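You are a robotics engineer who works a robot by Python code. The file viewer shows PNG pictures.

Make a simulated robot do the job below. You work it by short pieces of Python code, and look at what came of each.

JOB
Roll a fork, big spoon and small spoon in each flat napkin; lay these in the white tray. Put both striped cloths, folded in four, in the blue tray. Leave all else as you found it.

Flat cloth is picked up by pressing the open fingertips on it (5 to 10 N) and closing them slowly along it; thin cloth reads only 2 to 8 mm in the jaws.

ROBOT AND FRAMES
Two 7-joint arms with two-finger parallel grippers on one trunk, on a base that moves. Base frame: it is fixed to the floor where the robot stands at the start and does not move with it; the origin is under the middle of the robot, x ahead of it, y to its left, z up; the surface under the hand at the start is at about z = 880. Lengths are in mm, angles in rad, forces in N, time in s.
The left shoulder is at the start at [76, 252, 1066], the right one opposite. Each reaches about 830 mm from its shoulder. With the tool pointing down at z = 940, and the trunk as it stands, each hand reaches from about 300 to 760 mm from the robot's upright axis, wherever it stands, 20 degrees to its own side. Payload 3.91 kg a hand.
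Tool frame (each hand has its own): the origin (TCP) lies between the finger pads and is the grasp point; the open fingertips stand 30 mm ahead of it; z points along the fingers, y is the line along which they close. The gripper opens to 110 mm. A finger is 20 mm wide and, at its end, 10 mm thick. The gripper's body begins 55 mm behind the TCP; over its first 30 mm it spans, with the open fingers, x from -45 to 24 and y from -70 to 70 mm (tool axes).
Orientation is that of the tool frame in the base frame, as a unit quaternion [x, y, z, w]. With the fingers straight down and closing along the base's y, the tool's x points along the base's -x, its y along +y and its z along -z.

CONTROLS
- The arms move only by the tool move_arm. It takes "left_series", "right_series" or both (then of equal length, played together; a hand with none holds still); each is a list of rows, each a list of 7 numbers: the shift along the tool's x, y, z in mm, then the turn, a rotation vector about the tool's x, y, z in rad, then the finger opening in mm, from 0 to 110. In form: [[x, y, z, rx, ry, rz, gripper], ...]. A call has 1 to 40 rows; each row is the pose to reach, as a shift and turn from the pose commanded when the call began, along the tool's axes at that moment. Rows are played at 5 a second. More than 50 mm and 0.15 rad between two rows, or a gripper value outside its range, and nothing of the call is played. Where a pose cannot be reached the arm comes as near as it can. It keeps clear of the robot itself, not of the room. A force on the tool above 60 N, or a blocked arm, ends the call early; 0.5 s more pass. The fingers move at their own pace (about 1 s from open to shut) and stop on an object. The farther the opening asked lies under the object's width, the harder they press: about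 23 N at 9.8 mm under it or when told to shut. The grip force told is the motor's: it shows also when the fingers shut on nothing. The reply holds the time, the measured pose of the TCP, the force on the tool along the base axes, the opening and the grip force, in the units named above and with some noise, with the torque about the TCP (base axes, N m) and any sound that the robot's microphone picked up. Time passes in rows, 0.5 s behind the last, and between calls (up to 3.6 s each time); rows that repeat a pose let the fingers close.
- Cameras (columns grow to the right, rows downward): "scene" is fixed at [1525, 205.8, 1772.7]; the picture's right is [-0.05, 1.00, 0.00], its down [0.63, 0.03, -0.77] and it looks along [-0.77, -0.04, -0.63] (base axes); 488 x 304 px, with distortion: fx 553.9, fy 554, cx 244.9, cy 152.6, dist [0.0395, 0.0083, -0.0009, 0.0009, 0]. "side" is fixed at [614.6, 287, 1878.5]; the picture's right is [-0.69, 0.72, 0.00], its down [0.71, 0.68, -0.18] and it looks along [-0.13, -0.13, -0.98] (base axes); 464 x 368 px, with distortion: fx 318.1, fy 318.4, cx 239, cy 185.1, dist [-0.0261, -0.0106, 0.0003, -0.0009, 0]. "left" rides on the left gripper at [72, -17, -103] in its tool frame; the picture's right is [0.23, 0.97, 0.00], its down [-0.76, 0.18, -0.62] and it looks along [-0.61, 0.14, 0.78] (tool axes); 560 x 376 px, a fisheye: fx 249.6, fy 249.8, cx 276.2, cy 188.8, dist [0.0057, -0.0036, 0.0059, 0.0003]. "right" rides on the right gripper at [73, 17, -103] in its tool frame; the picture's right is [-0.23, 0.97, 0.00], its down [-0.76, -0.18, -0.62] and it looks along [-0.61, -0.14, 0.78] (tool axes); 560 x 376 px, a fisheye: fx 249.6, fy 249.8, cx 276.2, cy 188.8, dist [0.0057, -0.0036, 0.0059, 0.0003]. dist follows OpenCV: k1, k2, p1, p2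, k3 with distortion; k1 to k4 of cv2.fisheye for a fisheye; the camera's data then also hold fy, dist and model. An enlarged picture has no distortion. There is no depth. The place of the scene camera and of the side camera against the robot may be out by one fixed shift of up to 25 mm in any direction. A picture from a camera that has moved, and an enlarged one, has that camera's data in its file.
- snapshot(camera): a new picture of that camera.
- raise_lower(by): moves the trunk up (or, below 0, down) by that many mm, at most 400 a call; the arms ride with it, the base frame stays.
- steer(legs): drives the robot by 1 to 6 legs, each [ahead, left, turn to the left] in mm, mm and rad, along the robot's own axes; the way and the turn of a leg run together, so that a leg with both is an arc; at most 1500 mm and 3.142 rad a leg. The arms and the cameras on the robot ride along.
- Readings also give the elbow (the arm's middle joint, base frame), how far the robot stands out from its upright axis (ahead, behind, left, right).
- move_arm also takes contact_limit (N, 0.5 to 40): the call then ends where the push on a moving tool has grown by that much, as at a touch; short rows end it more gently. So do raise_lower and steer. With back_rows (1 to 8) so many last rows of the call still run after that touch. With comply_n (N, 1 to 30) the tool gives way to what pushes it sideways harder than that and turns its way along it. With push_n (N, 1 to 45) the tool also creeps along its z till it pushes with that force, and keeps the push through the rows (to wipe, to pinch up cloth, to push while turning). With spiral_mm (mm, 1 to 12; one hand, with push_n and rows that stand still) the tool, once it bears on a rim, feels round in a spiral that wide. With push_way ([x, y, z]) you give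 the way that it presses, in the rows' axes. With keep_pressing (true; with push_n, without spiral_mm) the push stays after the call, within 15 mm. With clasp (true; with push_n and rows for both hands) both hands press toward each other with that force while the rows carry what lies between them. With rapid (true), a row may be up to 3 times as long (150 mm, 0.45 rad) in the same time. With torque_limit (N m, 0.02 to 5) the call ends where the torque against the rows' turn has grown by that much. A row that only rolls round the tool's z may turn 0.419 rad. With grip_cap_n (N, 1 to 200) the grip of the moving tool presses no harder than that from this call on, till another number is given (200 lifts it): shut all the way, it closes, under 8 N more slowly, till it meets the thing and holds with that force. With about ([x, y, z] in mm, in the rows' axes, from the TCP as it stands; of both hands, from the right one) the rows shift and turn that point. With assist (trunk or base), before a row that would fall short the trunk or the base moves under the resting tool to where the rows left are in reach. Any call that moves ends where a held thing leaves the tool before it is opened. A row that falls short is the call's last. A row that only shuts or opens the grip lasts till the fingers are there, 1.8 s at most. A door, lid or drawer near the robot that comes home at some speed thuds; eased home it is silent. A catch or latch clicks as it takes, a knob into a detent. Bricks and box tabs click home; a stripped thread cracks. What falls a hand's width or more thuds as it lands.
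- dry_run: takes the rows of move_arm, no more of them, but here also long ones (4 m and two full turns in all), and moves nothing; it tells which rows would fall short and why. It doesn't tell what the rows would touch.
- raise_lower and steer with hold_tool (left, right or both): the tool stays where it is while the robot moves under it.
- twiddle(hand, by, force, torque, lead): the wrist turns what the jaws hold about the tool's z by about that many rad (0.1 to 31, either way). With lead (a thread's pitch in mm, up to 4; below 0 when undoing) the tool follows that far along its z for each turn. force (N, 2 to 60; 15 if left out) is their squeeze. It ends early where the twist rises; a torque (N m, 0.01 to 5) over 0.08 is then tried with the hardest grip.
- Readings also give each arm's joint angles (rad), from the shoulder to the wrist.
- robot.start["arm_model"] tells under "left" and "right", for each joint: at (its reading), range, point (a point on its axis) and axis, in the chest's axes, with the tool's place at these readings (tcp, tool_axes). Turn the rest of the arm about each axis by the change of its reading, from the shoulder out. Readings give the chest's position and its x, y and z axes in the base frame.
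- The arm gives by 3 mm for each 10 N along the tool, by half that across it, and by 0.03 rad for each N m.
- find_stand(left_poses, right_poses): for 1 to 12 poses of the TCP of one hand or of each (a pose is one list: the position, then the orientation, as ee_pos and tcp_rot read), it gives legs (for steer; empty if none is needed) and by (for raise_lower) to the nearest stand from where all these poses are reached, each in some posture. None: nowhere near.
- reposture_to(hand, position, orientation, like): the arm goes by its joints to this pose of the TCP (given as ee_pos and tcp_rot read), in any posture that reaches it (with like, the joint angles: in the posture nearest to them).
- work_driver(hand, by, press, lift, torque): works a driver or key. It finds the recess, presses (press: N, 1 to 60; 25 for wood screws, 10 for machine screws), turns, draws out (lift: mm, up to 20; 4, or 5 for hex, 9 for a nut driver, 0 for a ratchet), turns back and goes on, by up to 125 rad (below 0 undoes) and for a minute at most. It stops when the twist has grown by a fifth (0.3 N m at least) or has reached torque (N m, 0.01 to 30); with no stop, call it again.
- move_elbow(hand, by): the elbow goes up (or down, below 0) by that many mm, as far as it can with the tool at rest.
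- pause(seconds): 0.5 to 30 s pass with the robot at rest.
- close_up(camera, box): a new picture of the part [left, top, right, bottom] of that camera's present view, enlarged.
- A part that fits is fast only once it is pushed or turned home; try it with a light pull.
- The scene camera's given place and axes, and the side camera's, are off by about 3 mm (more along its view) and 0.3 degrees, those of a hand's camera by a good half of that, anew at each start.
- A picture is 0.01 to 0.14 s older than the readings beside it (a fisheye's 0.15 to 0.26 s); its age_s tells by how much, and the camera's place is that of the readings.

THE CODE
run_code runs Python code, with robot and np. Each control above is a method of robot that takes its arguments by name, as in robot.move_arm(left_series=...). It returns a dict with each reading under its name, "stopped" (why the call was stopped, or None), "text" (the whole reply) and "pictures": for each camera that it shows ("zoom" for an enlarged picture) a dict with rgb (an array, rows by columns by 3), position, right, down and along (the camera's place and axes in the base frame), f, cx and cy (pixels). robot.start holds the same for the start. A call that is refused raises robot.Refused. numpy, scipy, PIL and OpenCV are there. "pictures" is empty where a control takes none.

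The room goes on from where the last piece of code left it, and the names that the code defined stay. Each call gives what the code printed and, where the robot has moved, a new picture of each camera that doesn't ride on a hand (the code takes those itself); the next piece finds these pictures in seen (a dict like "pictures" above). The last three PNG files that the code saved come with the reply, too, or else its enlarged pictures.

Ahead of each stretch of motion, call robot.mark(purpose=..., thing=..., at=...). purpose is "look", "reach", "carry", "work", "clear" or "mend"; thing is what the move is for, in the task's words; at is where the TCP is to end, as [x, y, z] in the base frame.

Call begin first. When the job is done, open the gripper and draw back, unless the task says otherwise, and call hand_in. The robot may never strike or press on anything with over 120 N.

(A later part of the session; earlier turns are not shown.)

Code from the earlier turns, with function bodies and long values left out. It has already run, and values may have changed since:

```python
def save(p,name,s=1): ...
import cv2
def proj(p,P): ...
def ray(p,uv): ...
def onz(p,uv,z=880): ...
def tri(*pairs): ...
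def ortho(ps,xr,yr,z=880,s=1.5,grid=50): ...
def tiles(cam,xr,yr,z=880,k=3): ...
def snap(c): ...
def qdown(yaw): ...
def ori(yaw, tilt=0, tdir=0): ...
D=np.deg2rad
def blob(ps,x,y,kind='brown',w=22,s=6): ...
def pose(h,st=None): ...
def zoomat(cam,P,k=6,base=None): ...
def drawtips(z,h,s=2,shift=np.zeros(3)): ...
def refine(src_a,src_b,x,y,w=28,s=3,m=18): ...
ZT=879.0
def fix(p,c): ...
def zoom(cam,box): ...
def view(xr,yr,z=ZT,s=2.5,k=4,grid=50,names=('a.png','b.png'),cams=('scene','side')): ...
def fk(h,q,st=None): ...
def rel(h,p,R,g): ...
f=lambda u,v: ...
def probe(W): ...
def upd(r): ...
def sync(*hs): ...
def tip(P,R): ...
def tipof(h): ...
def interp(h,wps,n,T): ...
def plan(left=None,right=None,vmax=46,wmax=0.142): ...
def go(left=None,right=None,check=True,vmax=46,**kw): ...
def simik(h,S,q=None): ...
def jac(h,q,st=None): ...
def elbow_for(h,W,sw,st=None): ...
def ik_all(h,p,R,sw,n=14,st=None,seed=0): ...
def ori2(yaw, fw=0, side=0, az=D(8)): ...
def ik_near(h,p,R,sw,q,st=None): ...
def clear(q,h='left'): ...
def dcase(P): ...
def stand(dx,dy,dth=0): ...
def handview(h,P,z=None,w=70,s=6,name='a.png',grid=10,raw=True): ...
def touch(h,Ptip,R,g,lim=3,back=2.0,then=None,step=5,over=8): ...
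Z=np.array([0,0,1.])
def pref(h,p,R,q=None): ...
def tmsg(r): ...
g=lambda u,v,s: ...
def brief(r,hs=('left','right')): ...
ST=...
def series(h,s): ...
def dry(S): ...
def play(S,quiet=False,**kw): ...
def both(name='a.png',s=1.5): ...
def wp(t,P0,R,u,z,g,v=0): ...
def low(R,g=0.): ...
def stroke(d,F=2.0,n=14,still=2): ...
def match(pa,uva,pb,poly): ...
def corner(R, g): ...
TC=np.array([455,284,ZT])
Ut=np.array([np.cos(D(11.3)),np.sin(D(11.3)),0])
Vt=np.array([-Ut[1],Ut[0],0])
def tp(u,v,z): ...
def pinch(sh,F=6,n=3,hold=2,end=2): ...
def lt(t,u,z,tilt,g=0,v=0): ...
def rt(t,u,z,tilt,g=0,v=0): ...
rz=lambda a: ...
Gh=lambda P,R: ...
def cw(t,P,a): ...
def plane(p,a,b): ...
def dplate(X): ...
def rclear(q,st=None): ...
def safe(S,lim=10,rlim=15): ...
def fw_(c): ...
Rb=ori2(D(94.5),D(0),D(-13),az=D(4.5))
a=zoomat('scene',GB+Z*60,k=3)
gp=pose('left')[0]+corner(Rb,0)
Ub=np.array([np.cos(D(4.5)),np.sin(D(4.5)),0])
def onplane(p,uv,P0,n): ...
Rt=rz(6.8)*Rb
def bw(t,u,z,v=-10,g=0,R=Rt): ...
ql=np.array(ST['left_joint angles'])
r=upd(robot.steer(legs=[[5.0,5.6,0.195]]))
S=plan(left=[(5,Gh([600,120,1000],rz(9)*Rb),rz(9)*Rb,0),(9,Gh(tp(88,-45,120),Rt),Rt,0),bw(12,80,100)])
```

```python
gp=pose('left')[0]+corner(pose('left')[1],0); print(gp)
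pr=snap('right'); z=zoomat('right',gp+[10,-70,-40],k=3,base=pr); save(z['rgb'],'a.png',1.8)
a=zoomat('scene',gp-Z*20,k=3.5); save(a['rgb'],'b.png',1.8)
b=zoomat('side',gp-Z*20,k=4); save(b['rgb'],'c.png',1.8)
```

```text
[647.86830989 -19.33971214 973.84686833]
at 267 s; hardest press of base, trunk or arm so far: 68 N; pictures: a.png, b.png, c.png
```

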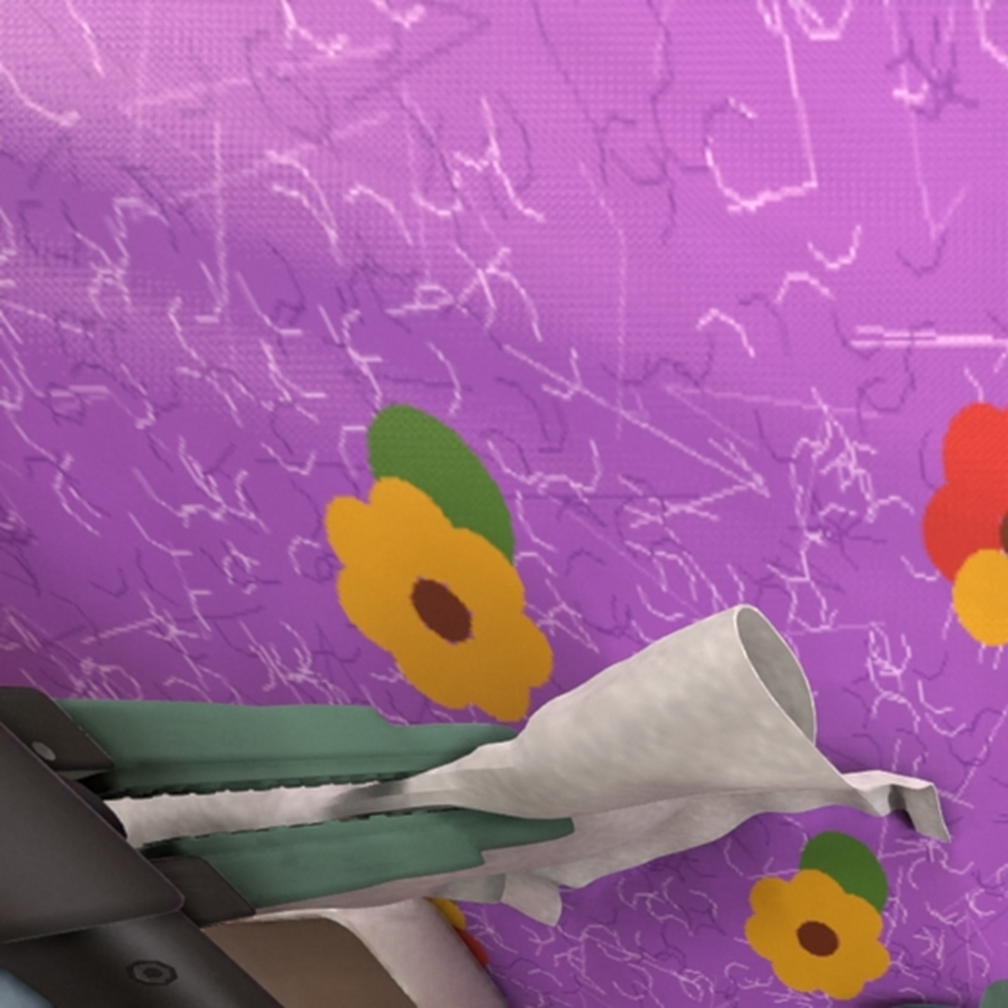

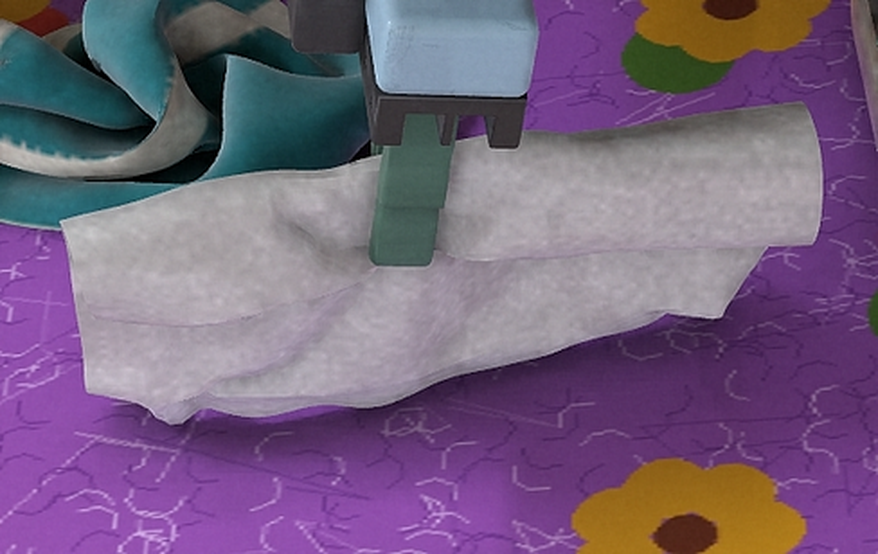

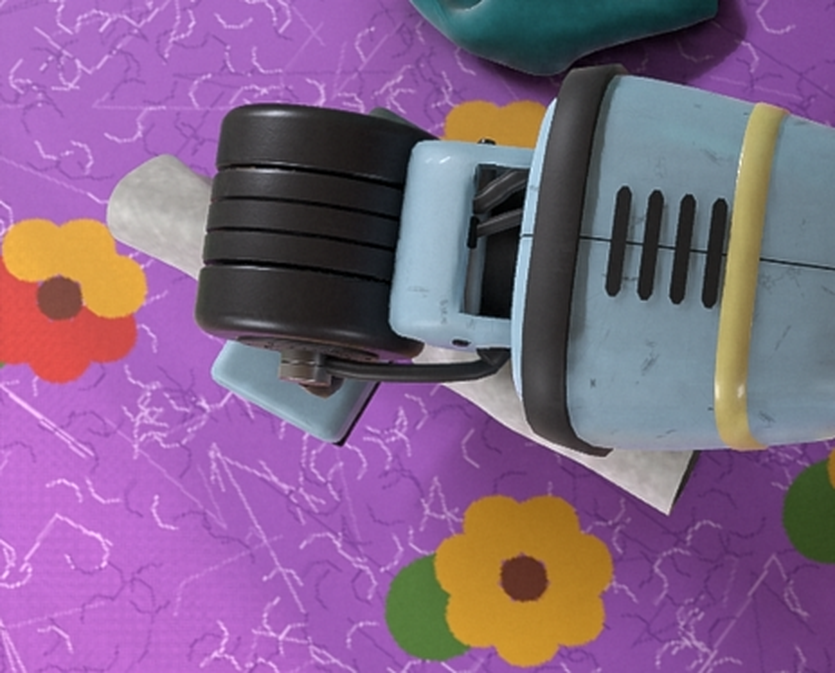

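```python
S=plan(left=[(5,Gh([612,130,1000],rz(9)*Rb),rz(9)*Rb,0),(9,Gh(tp(118,-50,112),Rt),Rt,0),bw(12,112,78),bw(15,80,66),bw(18,50,52)])
safe(S)
robot.mark(purpose='carry',thing='white napkin roll',at=[float(x) for x in bw(0,42,8)[1]])
play(S)
P=tp(50,0,30)
a=zoomat('scene',P,k=2.8); save(a['rgb'],'a.png',1.8); b=zoomat('side',P,k=3.3); save(b['rgb'],'b.png',1.7); both('c.png')
```

```text
case clearance 17
t 274.3 stopped: None
left [509.5, 282.9, 966.6] F [-0.3, -0.5, -1.0] grip 7.9 17.4 elbow [256.0, 513.1, 1158.9] q [1.93, 0.96, -1.56, 1.9, 1.66, -1.36, -0.64]
   MSG ['hardest press of base, trunk or arm so far', 'stops so far']
at 275 s; hardest press of base, trunk or arm so far: 68 N; pictures: scene, side, a.png, b.png, c.png
```

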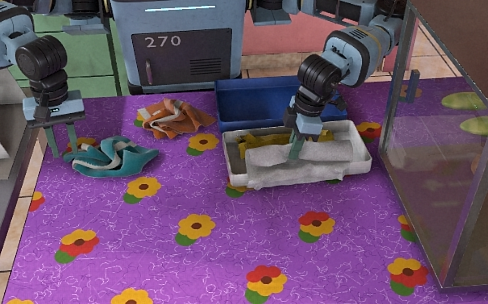

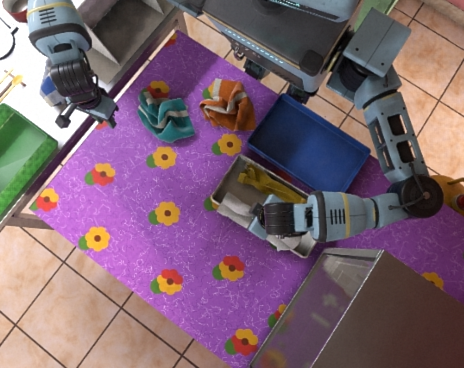

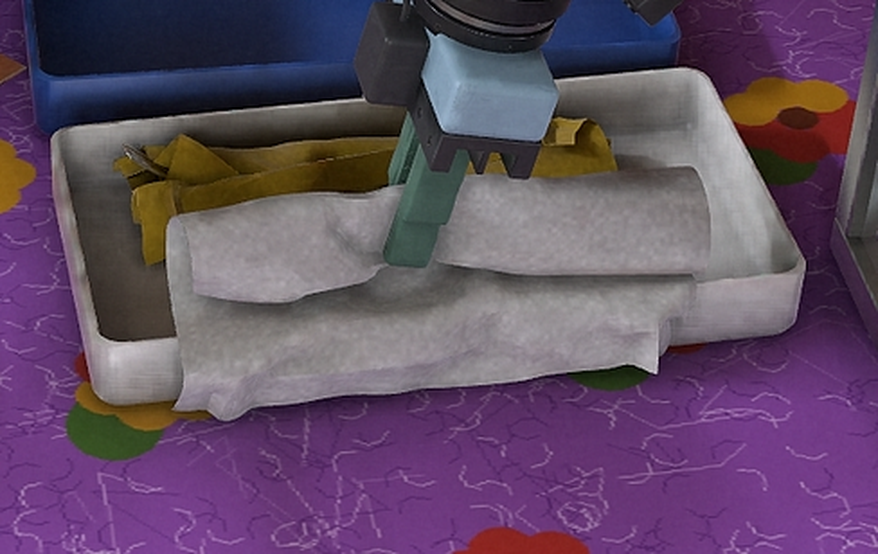

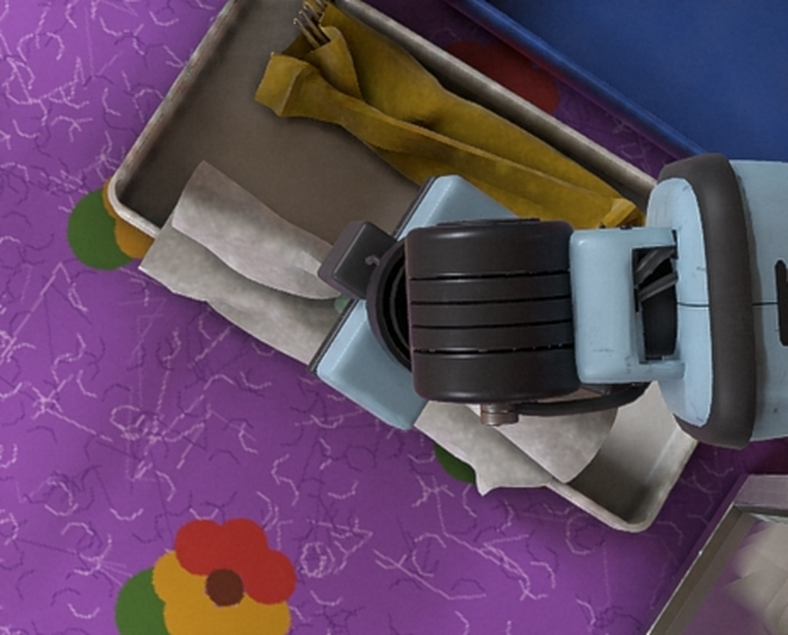

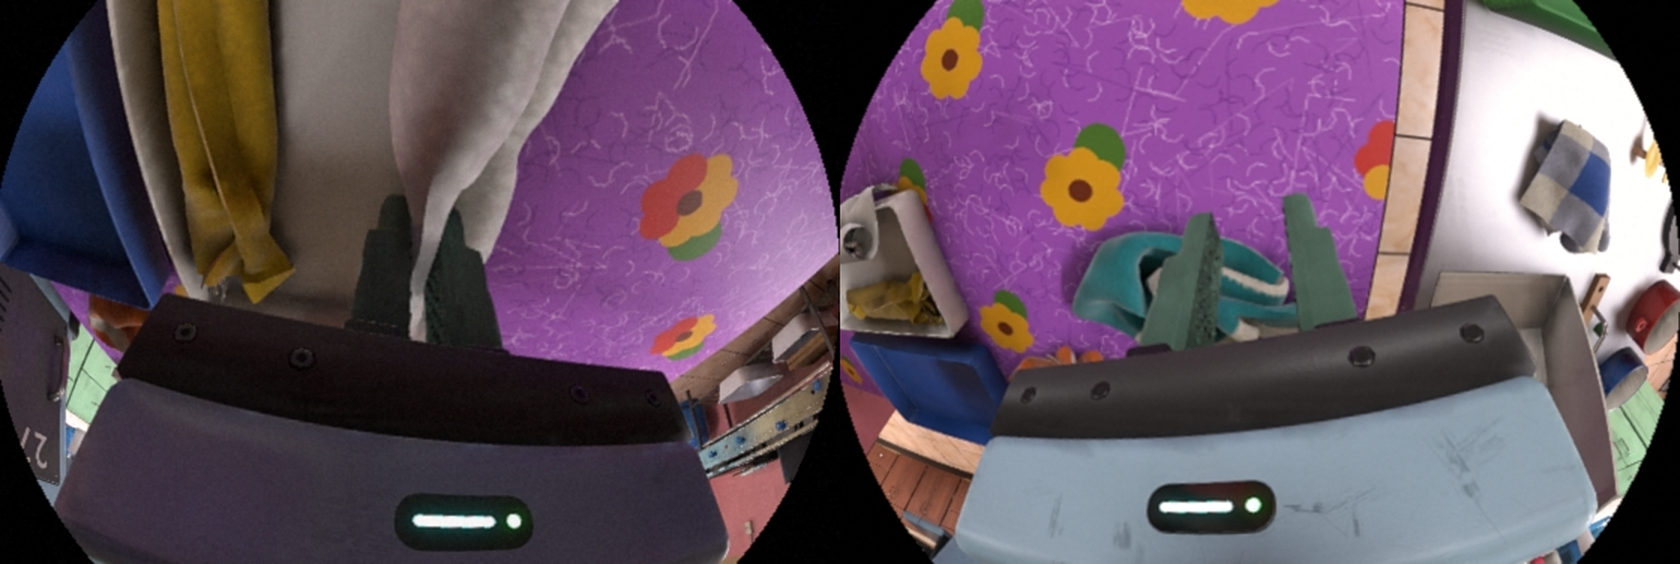

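```python
Rt2=rz(4.5)*Rb
S=plan(left=[bw(2,41,38,R=rz(5.5)*Rb),bw(5,36,15,R=Rt2)]); safe(S)
play(S,contact_limit=5)
a=zoomat('scene',P,k=2.8); save(a['rgb'],'a.png',1.8); b=zoomat('side',P,k=3.3); save(b['rgb'],'b.png',1.7); both('c.png')
```

```text
case clearance 37
t 276.6 stopped: None
left [495.5, 279.7, 928.7] F [-0.8, -0.7, -0.6] grip 7.9 17.6 elbow [251.0, 514.9, 1146.8] q [1.88, 0.98, -1.61, 1.94, 1.61, -1.29, -0.66]
   MSG ['hardest press of base, trunk or arm so far', 'stops so far']
at 277 s; hardest press of base, trunk or arm so far: 68 N; pictures: scene, side, a.png, b.png, c.png
```

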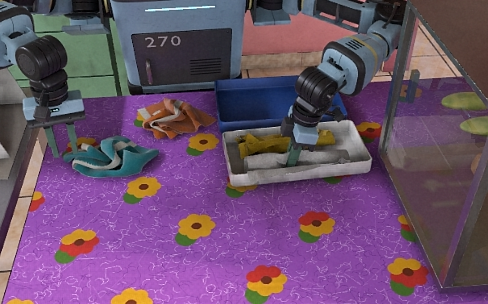

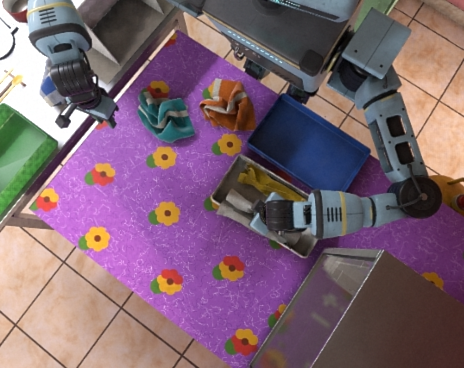

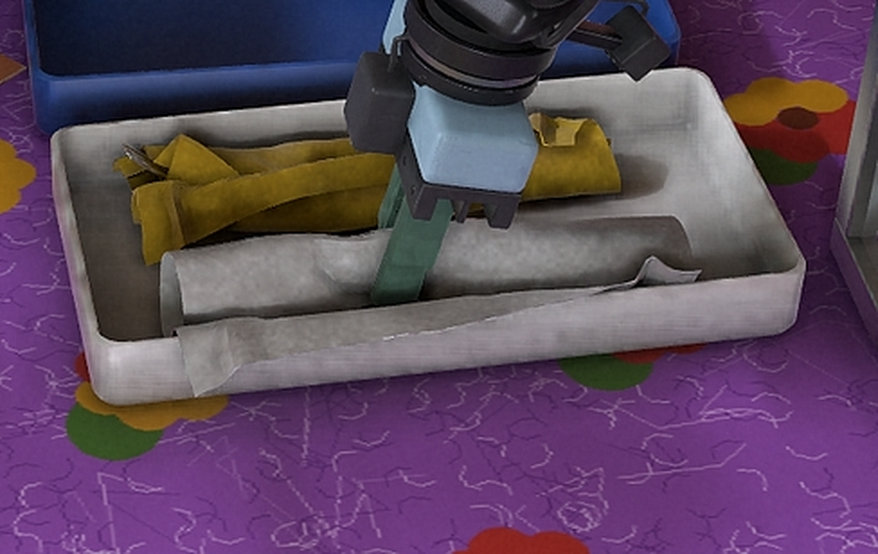

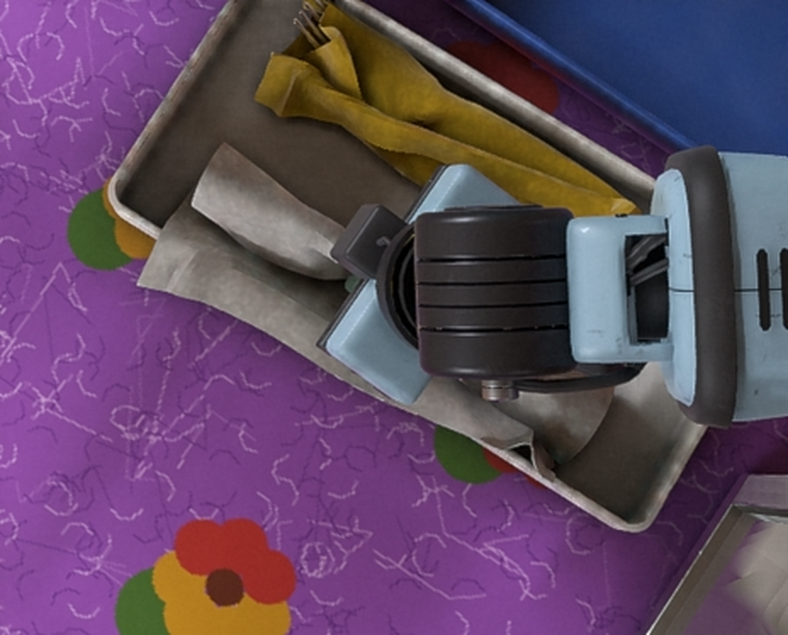

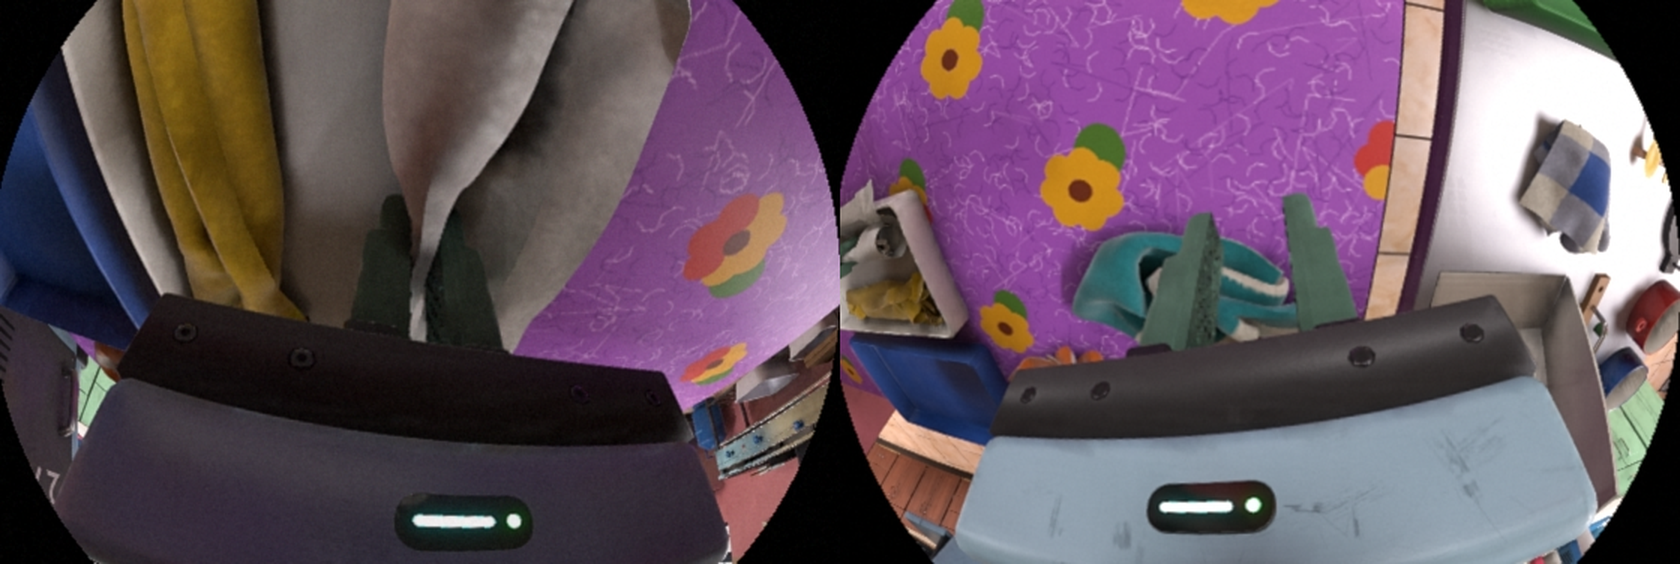

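```python
S=plan(left=[bw(4,8,15,R=Rt2)]); safe(S)
robot.mark(purpose='carry',thing='white napkin roll',at=[float(x) for x in bw(0,8,8,R=Rt2)[1]])
play(S)
pe=bw(0,7,7,R=Rt2)[1]
r=touch('left',pe+Rt2.apply([0,0,30]),Rt2,0,lim=2.5,back=0,then=None,step=4,over=0)
print((pose('left')[0]+corner(Rt2,0)).round(1))
a=zoomat('scene',P,k=2.8); save(a['rgb'],'a.png',1.8); b=zoomat('side',P,k=3.3); save(b['rgb'],'b.png',1.7); both('c.png')
```

```text
case clearance 43
t 282.3 stopped: None
left [468.5, 274.1, 929.3] F [-0.7, -0.8, -1.0] grip 7.9 17.8 elbow [235.1, 523.1, 1146.9] q [1.87, 1.03, -1.61, 2.05, 1.58, -1.29, -0.6]
   MSG ['hardest press of base, trunk or arm so far', 'stops so far']
t 283.7 stopped: stopped in row 3 (left hand): the force on the tool changed by as much as was asked; the commanded pose now lies on the row's line, as far along as the tool got
left [466.8, 274.1, 923.9] F [-1.0, -0.3, -0.3] grip 7.7 18.2 elbow [235.0, 522.8, 1145.0] q [1.86, 1.03, -1.61, 2.05, 1.57, -1.28, -0.6]
   MSG ['hardest press of base, trunk or arm so far', 'stops so far', 'stopped in row 3 (left hand)']
tip [467.8 267.5 894.7]
[466.5 276.1 892.6]
at 285 s; hardest press of base, trunk or arm so far: 68 N; pictures: scene, side, a.png, b.png, c.png
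```

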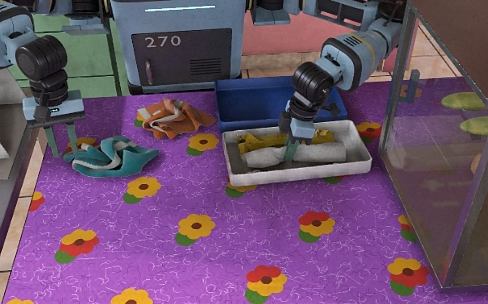

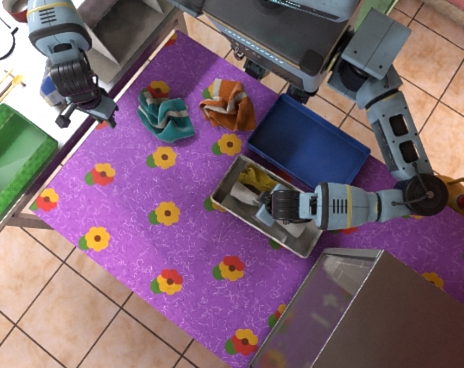

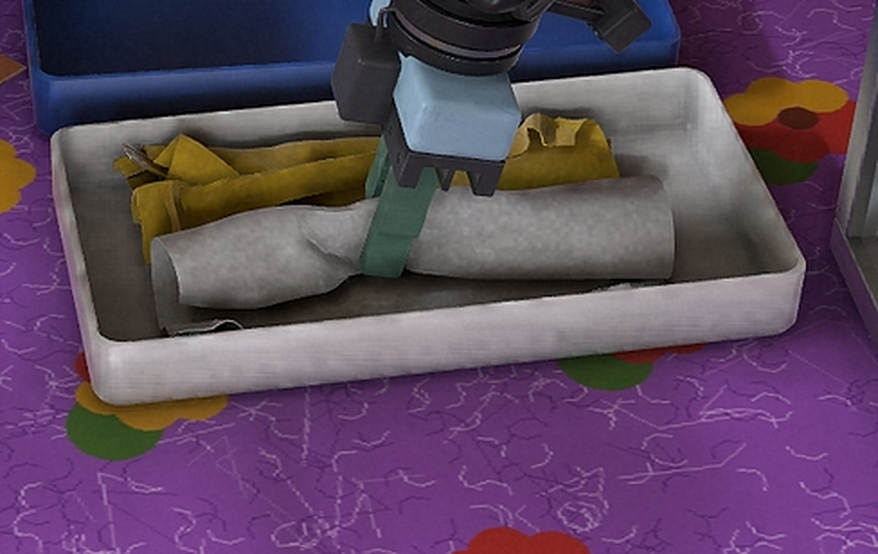

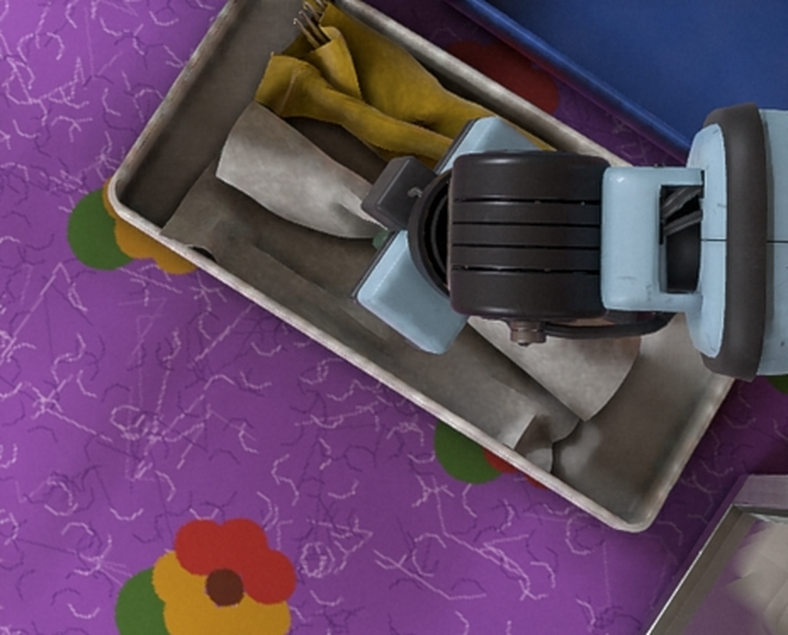

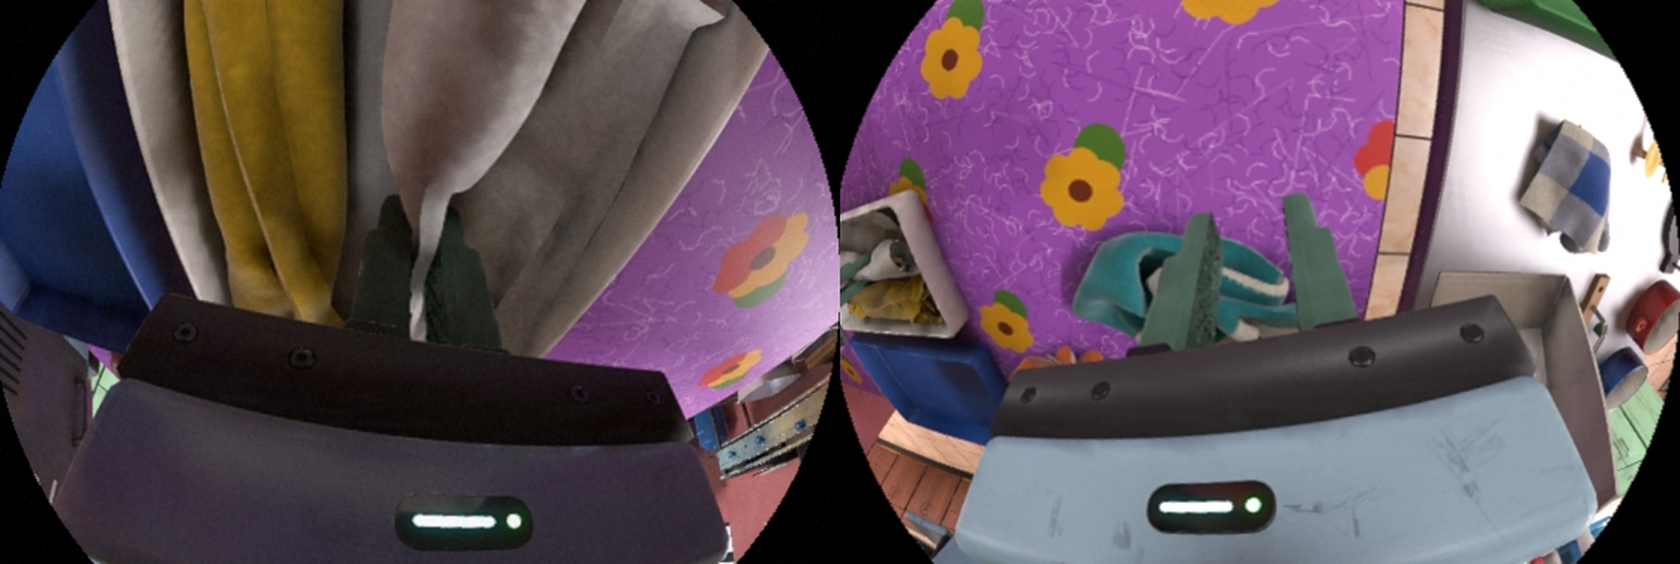

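```python
def trayview(ps,z,s=4,ur=(-90,95),vr=(-175,175),C=TC,Ua=Ut,Va=Vt,grid=20):
    H=int((ur[1]-ur[0])*s); W=int((vr[1]-vr[0])*s)
    uu=ur[1]-(np.arange(H)+.5)/s; vv=vr[1]-(np.arange(W)+.5)/s
    Pw=np.array([C[0],C[1],z])+uu[:,None,None]*Ua+vv[None,:,None]*Va
    out=np.zeros((H,W,3),np.uint8)
    for p in ps:
        uv=proj(p,Pw).astype(np.float32); h,w=p['rgb'].shape[:2]
        ok=(uv[...,0]>=0)&(uv[...,0]<=w-1)&(uv[...,1]>=0)&(uv[...,1]<=h-1)&((Pw-p['position'])@p['along']>0)
        out[ok]=cv2.remap(np.ascontiguousarray(p['rgb']),uv[...,0],uv[...,1],cv2.INTER_CUBIC)[ok]
    ov=out.copy()
    us=range(int(np.ceil(ur[0]/grid))*grid,int(ur[1])+1,grid); vs=range(int(np.ceil(vr[0]/grid))*grid,int(vr[1])+1,grid)
    for x in us: r=int((ur[1]-x)*s); cv2.line(ov,(0,r),(W,r),(255,255,255),1)
    for y in vs: c=int((vr[1]-y)*s); cv2.line(ov,(c,0),(c,H),(255,255,255),1)
    out=cv2.addWeighted(out,0.8,ov,0.2,0)
    for x in us: cv2.putText(out,str(x),(2,int((ur[1]-x)*s)-2),0,0.4,(0,255,0),1,cv2.LINE_AA)
    for y in vs: cv2.putText(out,str(y),(int((vr[1]-y)*s)+2,12),0,0.4,(0,255,255),1,cv2.LINE_AA)
    return out
ts=tiles('side',(370,570),(100,470),ZT,k=5)
im=trayview(ts,ZT+6); save((255*(im/255.)**0.7).astype(np.uint8),'a.png')
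ql=np.array(ST['left_joint angles'])
for yaw,tl_ in[(191,0),(191,10),(191,16),(11,0),(11,15)]:
    R=ori(D(yaw),D(tl_),D(11))
    for u,z in[(58,5),(10,45)]:
        q=pref('left',tip(tp(u,80,z),R),R); print(yaw,tl_,u,None if q is None else (q.round(2),round(clear(q))))
```

```text
191 0 58 (array([ 2.2 ,  0.99, -2.04,  1.83,  1.61, -1.26,  0.81]), 15)
191 0 10 (array([ 2.41,  1.09, -2.17,  2.04,  1.66, -1.3 ,  0.89]), 39)
191 10 58 (array([ 2.24,  1.07, -2.1 ,  1.98,  1.42, -1.14,  0.94]), 32)
191 10 10 (array([ 2.3 ,  1.2 , -2.02,  2.18,  1.43, -1.28,  0.99]), 46)
191 16 58 (array([ 2.26,  1.11, -2.13,  2.06,  1.28, -1.08,  1.03]), 44)
191 16 10 (array([ 2.32,  1.25, -2.06,  2.26,  1.3 , -1.23,  1.06]), 46)
11 0 58 (array([ 2.2 ,  0.99, -2.04,  1.83,  1.61, -1.26, -2.33]), 15)
11 0 10 (array([ 2.41,  1.09, -2.17,  2.04,  1.66, -1.3 , -2.25]), 39)
11 15 58 (array([ 2.25,  1.1 , -2.13,  2.05,  1.3 , -1.09, -2.13]), 42)
11 15 10 (array([ 2.32,  1.24, -2.05,  2.24,  1.32, -1.24, -2.1 ]), 47)
at 289 s; hardest press of base, trunk or arm so far: 68 N; pictures: a.png
```

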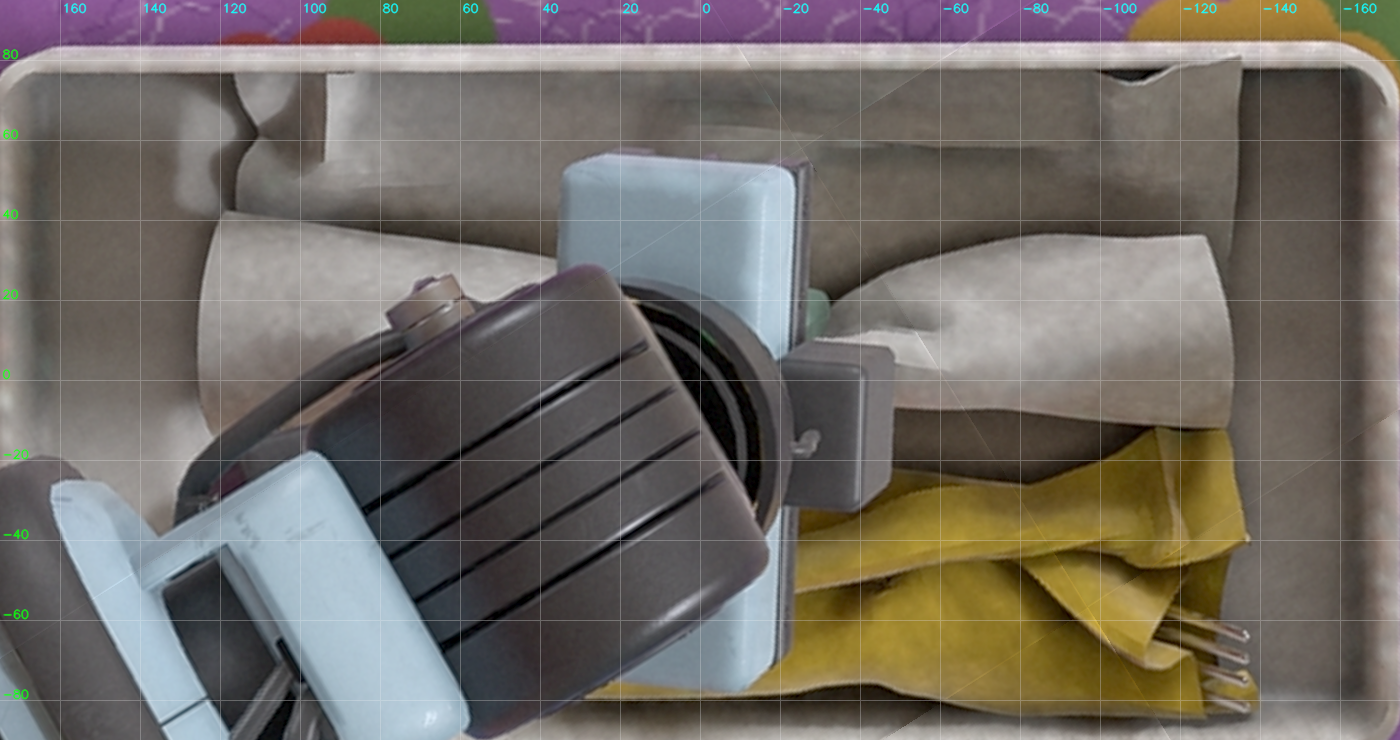

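```python
Rt3=rz(5.5)*Rb
S=plan(left=[bw(2,10,24,R=Rt2),bw(5,32,26,R=Rt3),bw(7,42,17,R=Rt3)]); safe(S)
robot.mark(purpose='work',thing='white napkin roll',at=[float(x) for x in bw(0,42,10,R=Rt3)[1]])
play(S)
pe=bw(0,43,8,R=Rt3)[1]
r=touch('left',pe+Rt3.apply([0,0,30]),Rt3,0,lim=2.5,back=0,then=None,step=4,over=0)
print((pose('left')[0]+corner(Rt3,0)).round(1))
a=zoomat('scene',P,k=2.8); save(a['rgb'],'a.png',1.8); both('c.png')
ts=tiles('side',(370,570),(100,470),ZT,k=5)
im=trayview(ts,ZT+16); save((255*(im/255.)**0.7).astype(np.uint8),'b.png')
```

```text
case clearance 38
t 294.4 stopped: None
left [502.2, 280.8, 931.2] F [-0.9, -0.8, -0.5] grip 7.7 18.3 elbow [254.0, 513.9, 1144.0] q [1.86, 0.96, -1.58, 1.91, 1.61, -1.31, -0.66]
   MSG ['hardest press of base, trunk or arm so far', 'stops so far']
t 295.3 stopped: None
left [503.0, 280.6, 923.5] F [-0.8, -0.8, 1.8] grip 7.7 17.8 elbow [255.1, 512.9, 1141.2] q [1.85, 0.96, -1.59, 1.9, 1.6, -1.3, -0.66]
   MSG ['hardest press of base, trunk or arm so far', 'stops so far']
tip [504.1 273.9 894.3]
[502.6 282.6 892.2]
at 296 s; hardest press of base, trunk or arm so far: 68 N; pictures: scene, side, a.png, c.png, b.png
```

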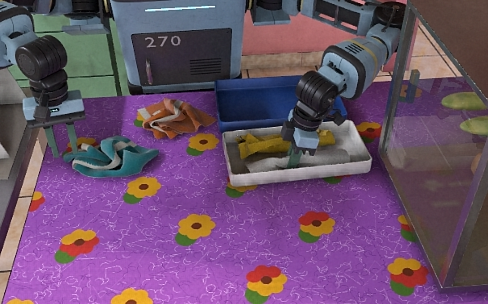

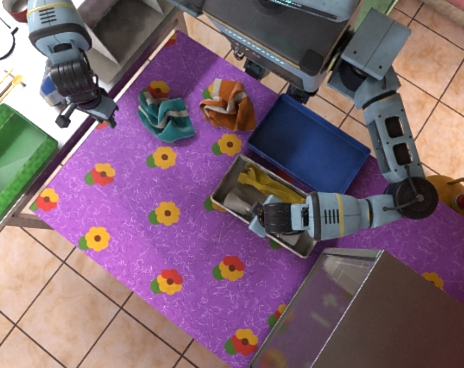

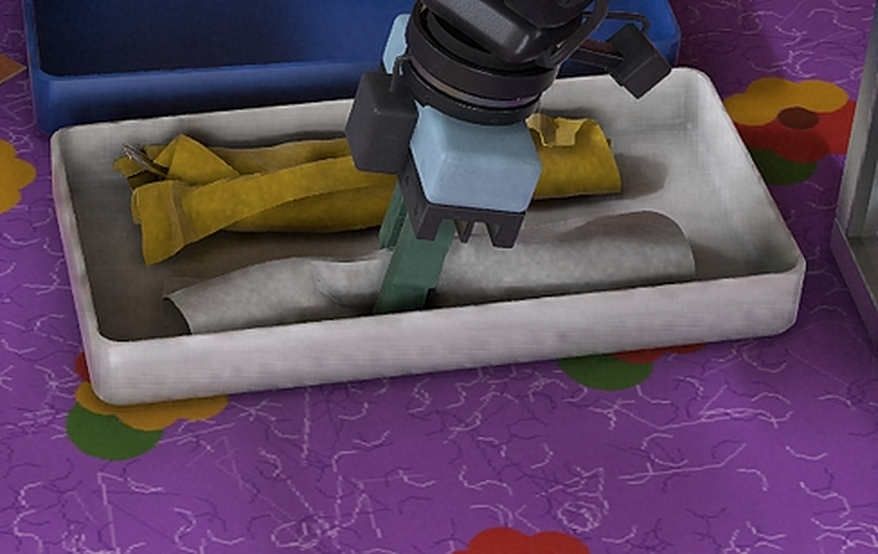

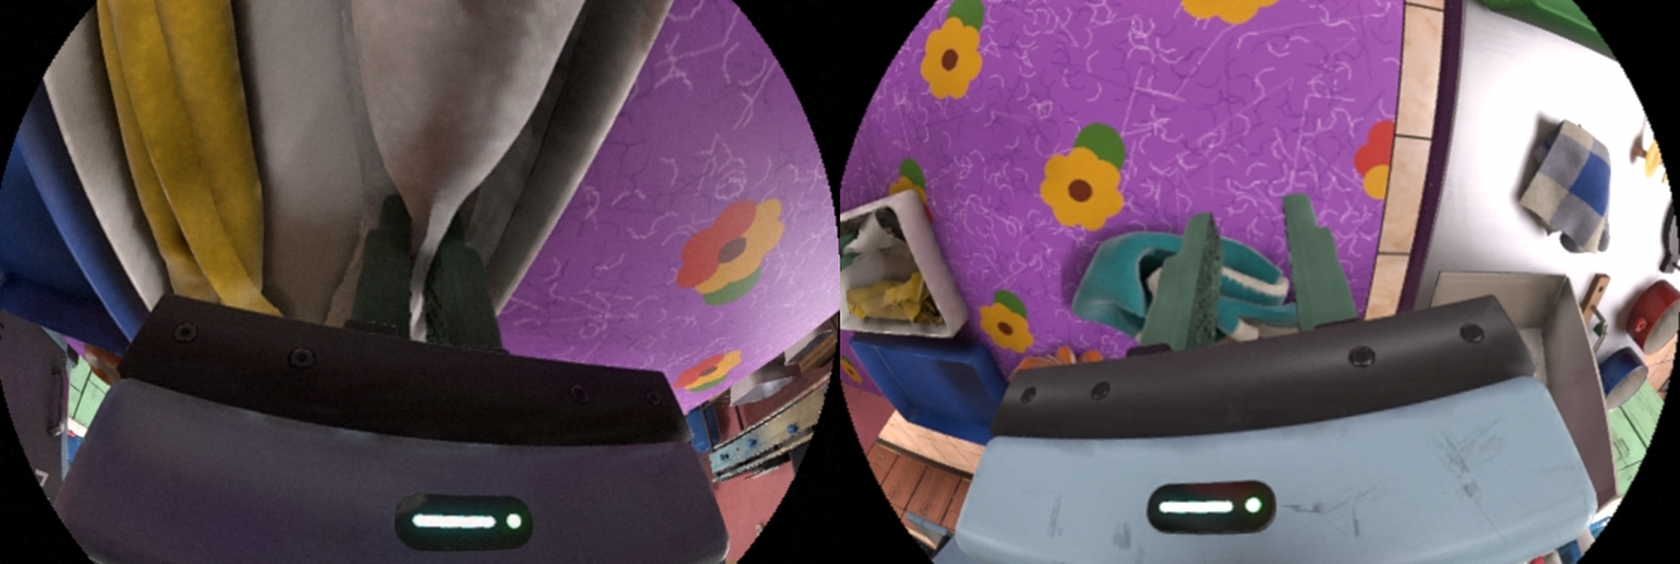

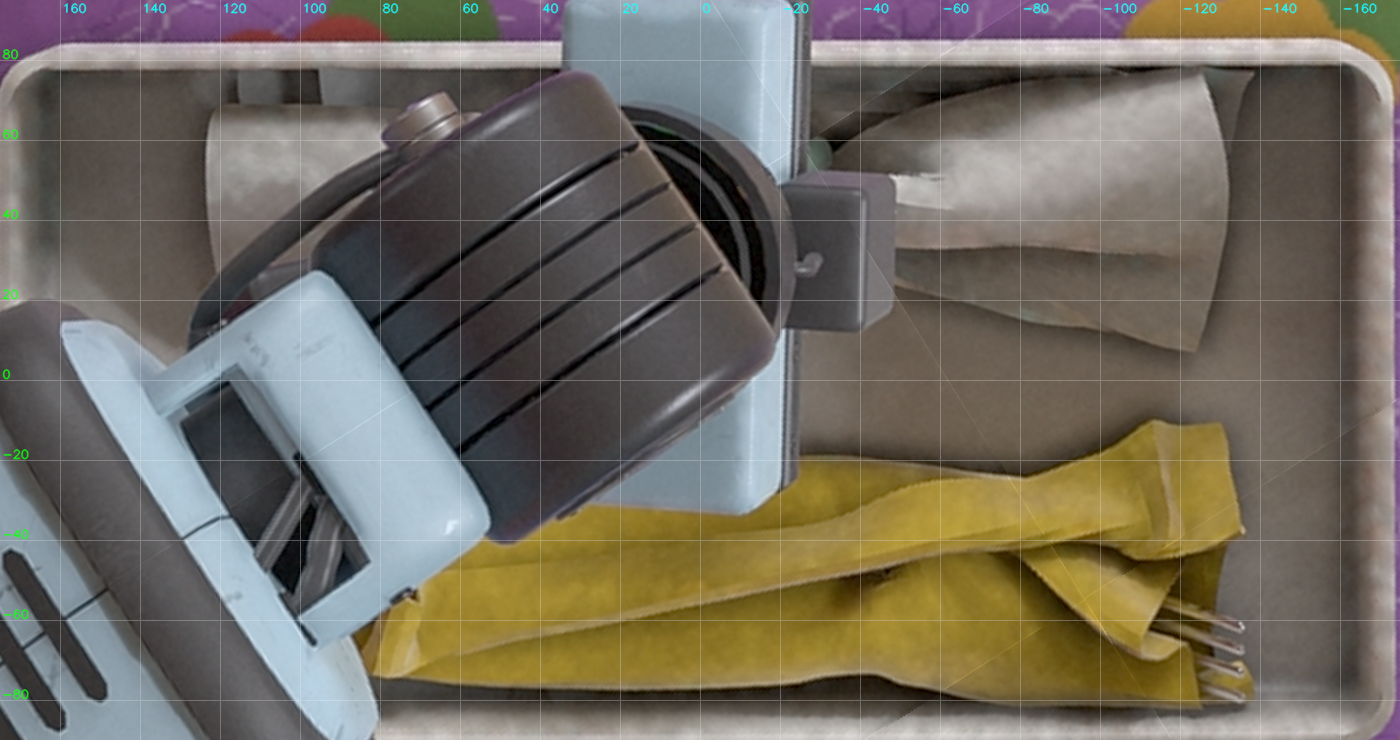

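```python
p0=pose('left')[0]; zt=Rt3.apply([0,0,1])
S=plan(left=[(1,p0+Z*1,Rt3,16),(2.5,p0+Z*2,Rt3,32),(5,p0-zt*40,Rt3,34),(10,p0+Z*125-Ut*30-Vt*70,ori2(D(85),0,D(-5)),34)]); safe(S)
robot.mark(purpose='clear',thing='white napkin roll',at=[float(x) for x in S['left'][-1][0]])
play(S)
a=zoomat('scene',P,k=2.8); save(a['rgb'],'a.png',1.8); both('c.png')
ts=tiles('side',(370,570),(100,470),ZT,k=5)
im=trayview(ts,ZT+16); save((255*(im/255.)**0.7).astype(np.uint8),'b.png')
```

```text
case clearance 35
t 298.5 stopped: None
left [487.5, 206.2, 1047.5] F [-0.6, -0.7, 0.0] grip 32.8 0.0 elbow [309.0, 473.9, 1204.2] q [2.11, 0.76, -1.52, 1.99, 1.75, -1.58, -0.6]
   MSG ['hardest press of base, trunk or arm so far', 'stops so far']
at 298 s; hardest press of base, trunk or arm so far: 68 N; pictures: scene, side, a.png, c.png, b.png
```

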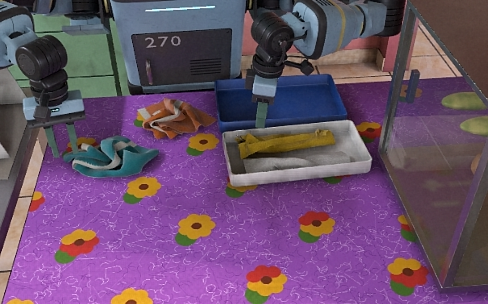

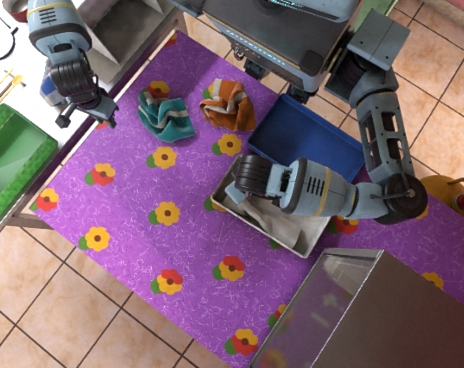

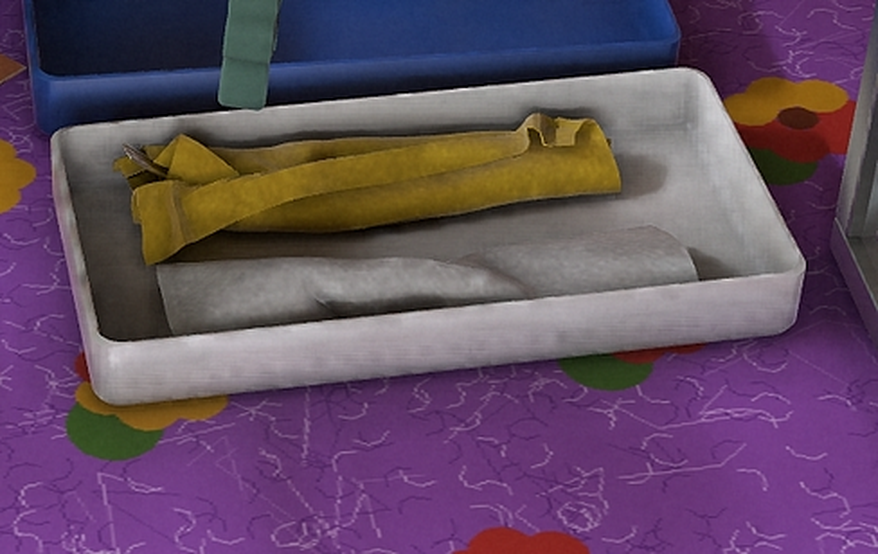

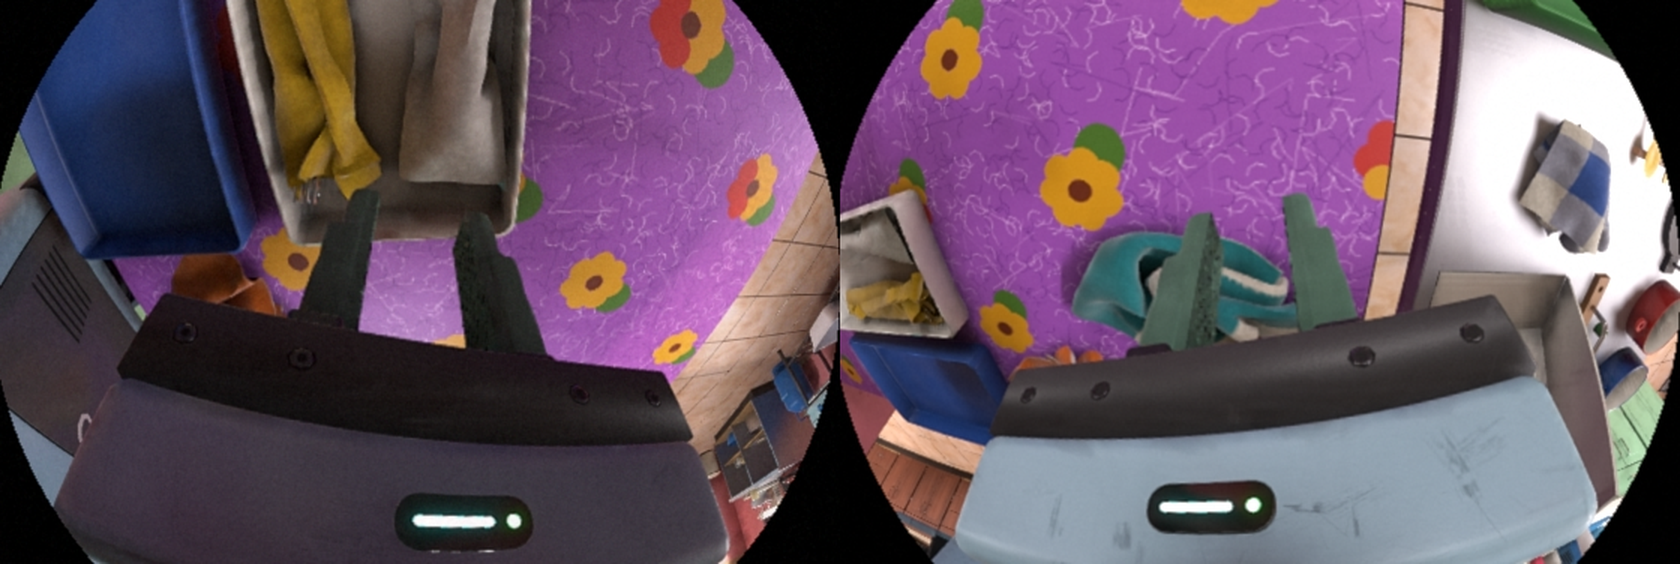

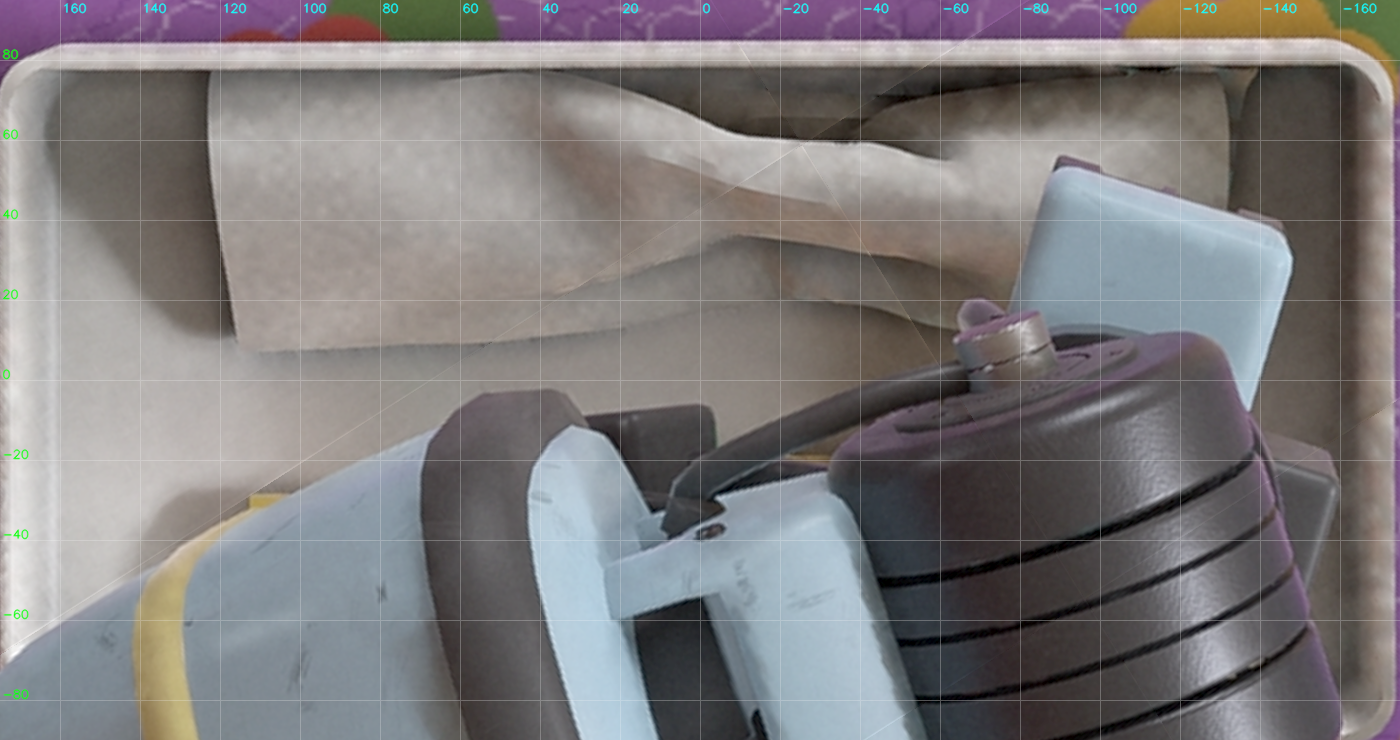

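```python
pr=snap('right'); z=zoomat('right',TC+Ut*45-Vt*130+Z*15,k=6,base=pr); save((255*(z['rgb']/255.)**0.7).astype(np.uint8),'c.png',1.6)
o=view((170,600),(-340,120),z=ZT+10,s=2.6,k=5,grid=50)
```

```text
at 298 s; hardest press of base, trunk or arm so far: 68 N; pictures: c.png, a.png, b.png
```

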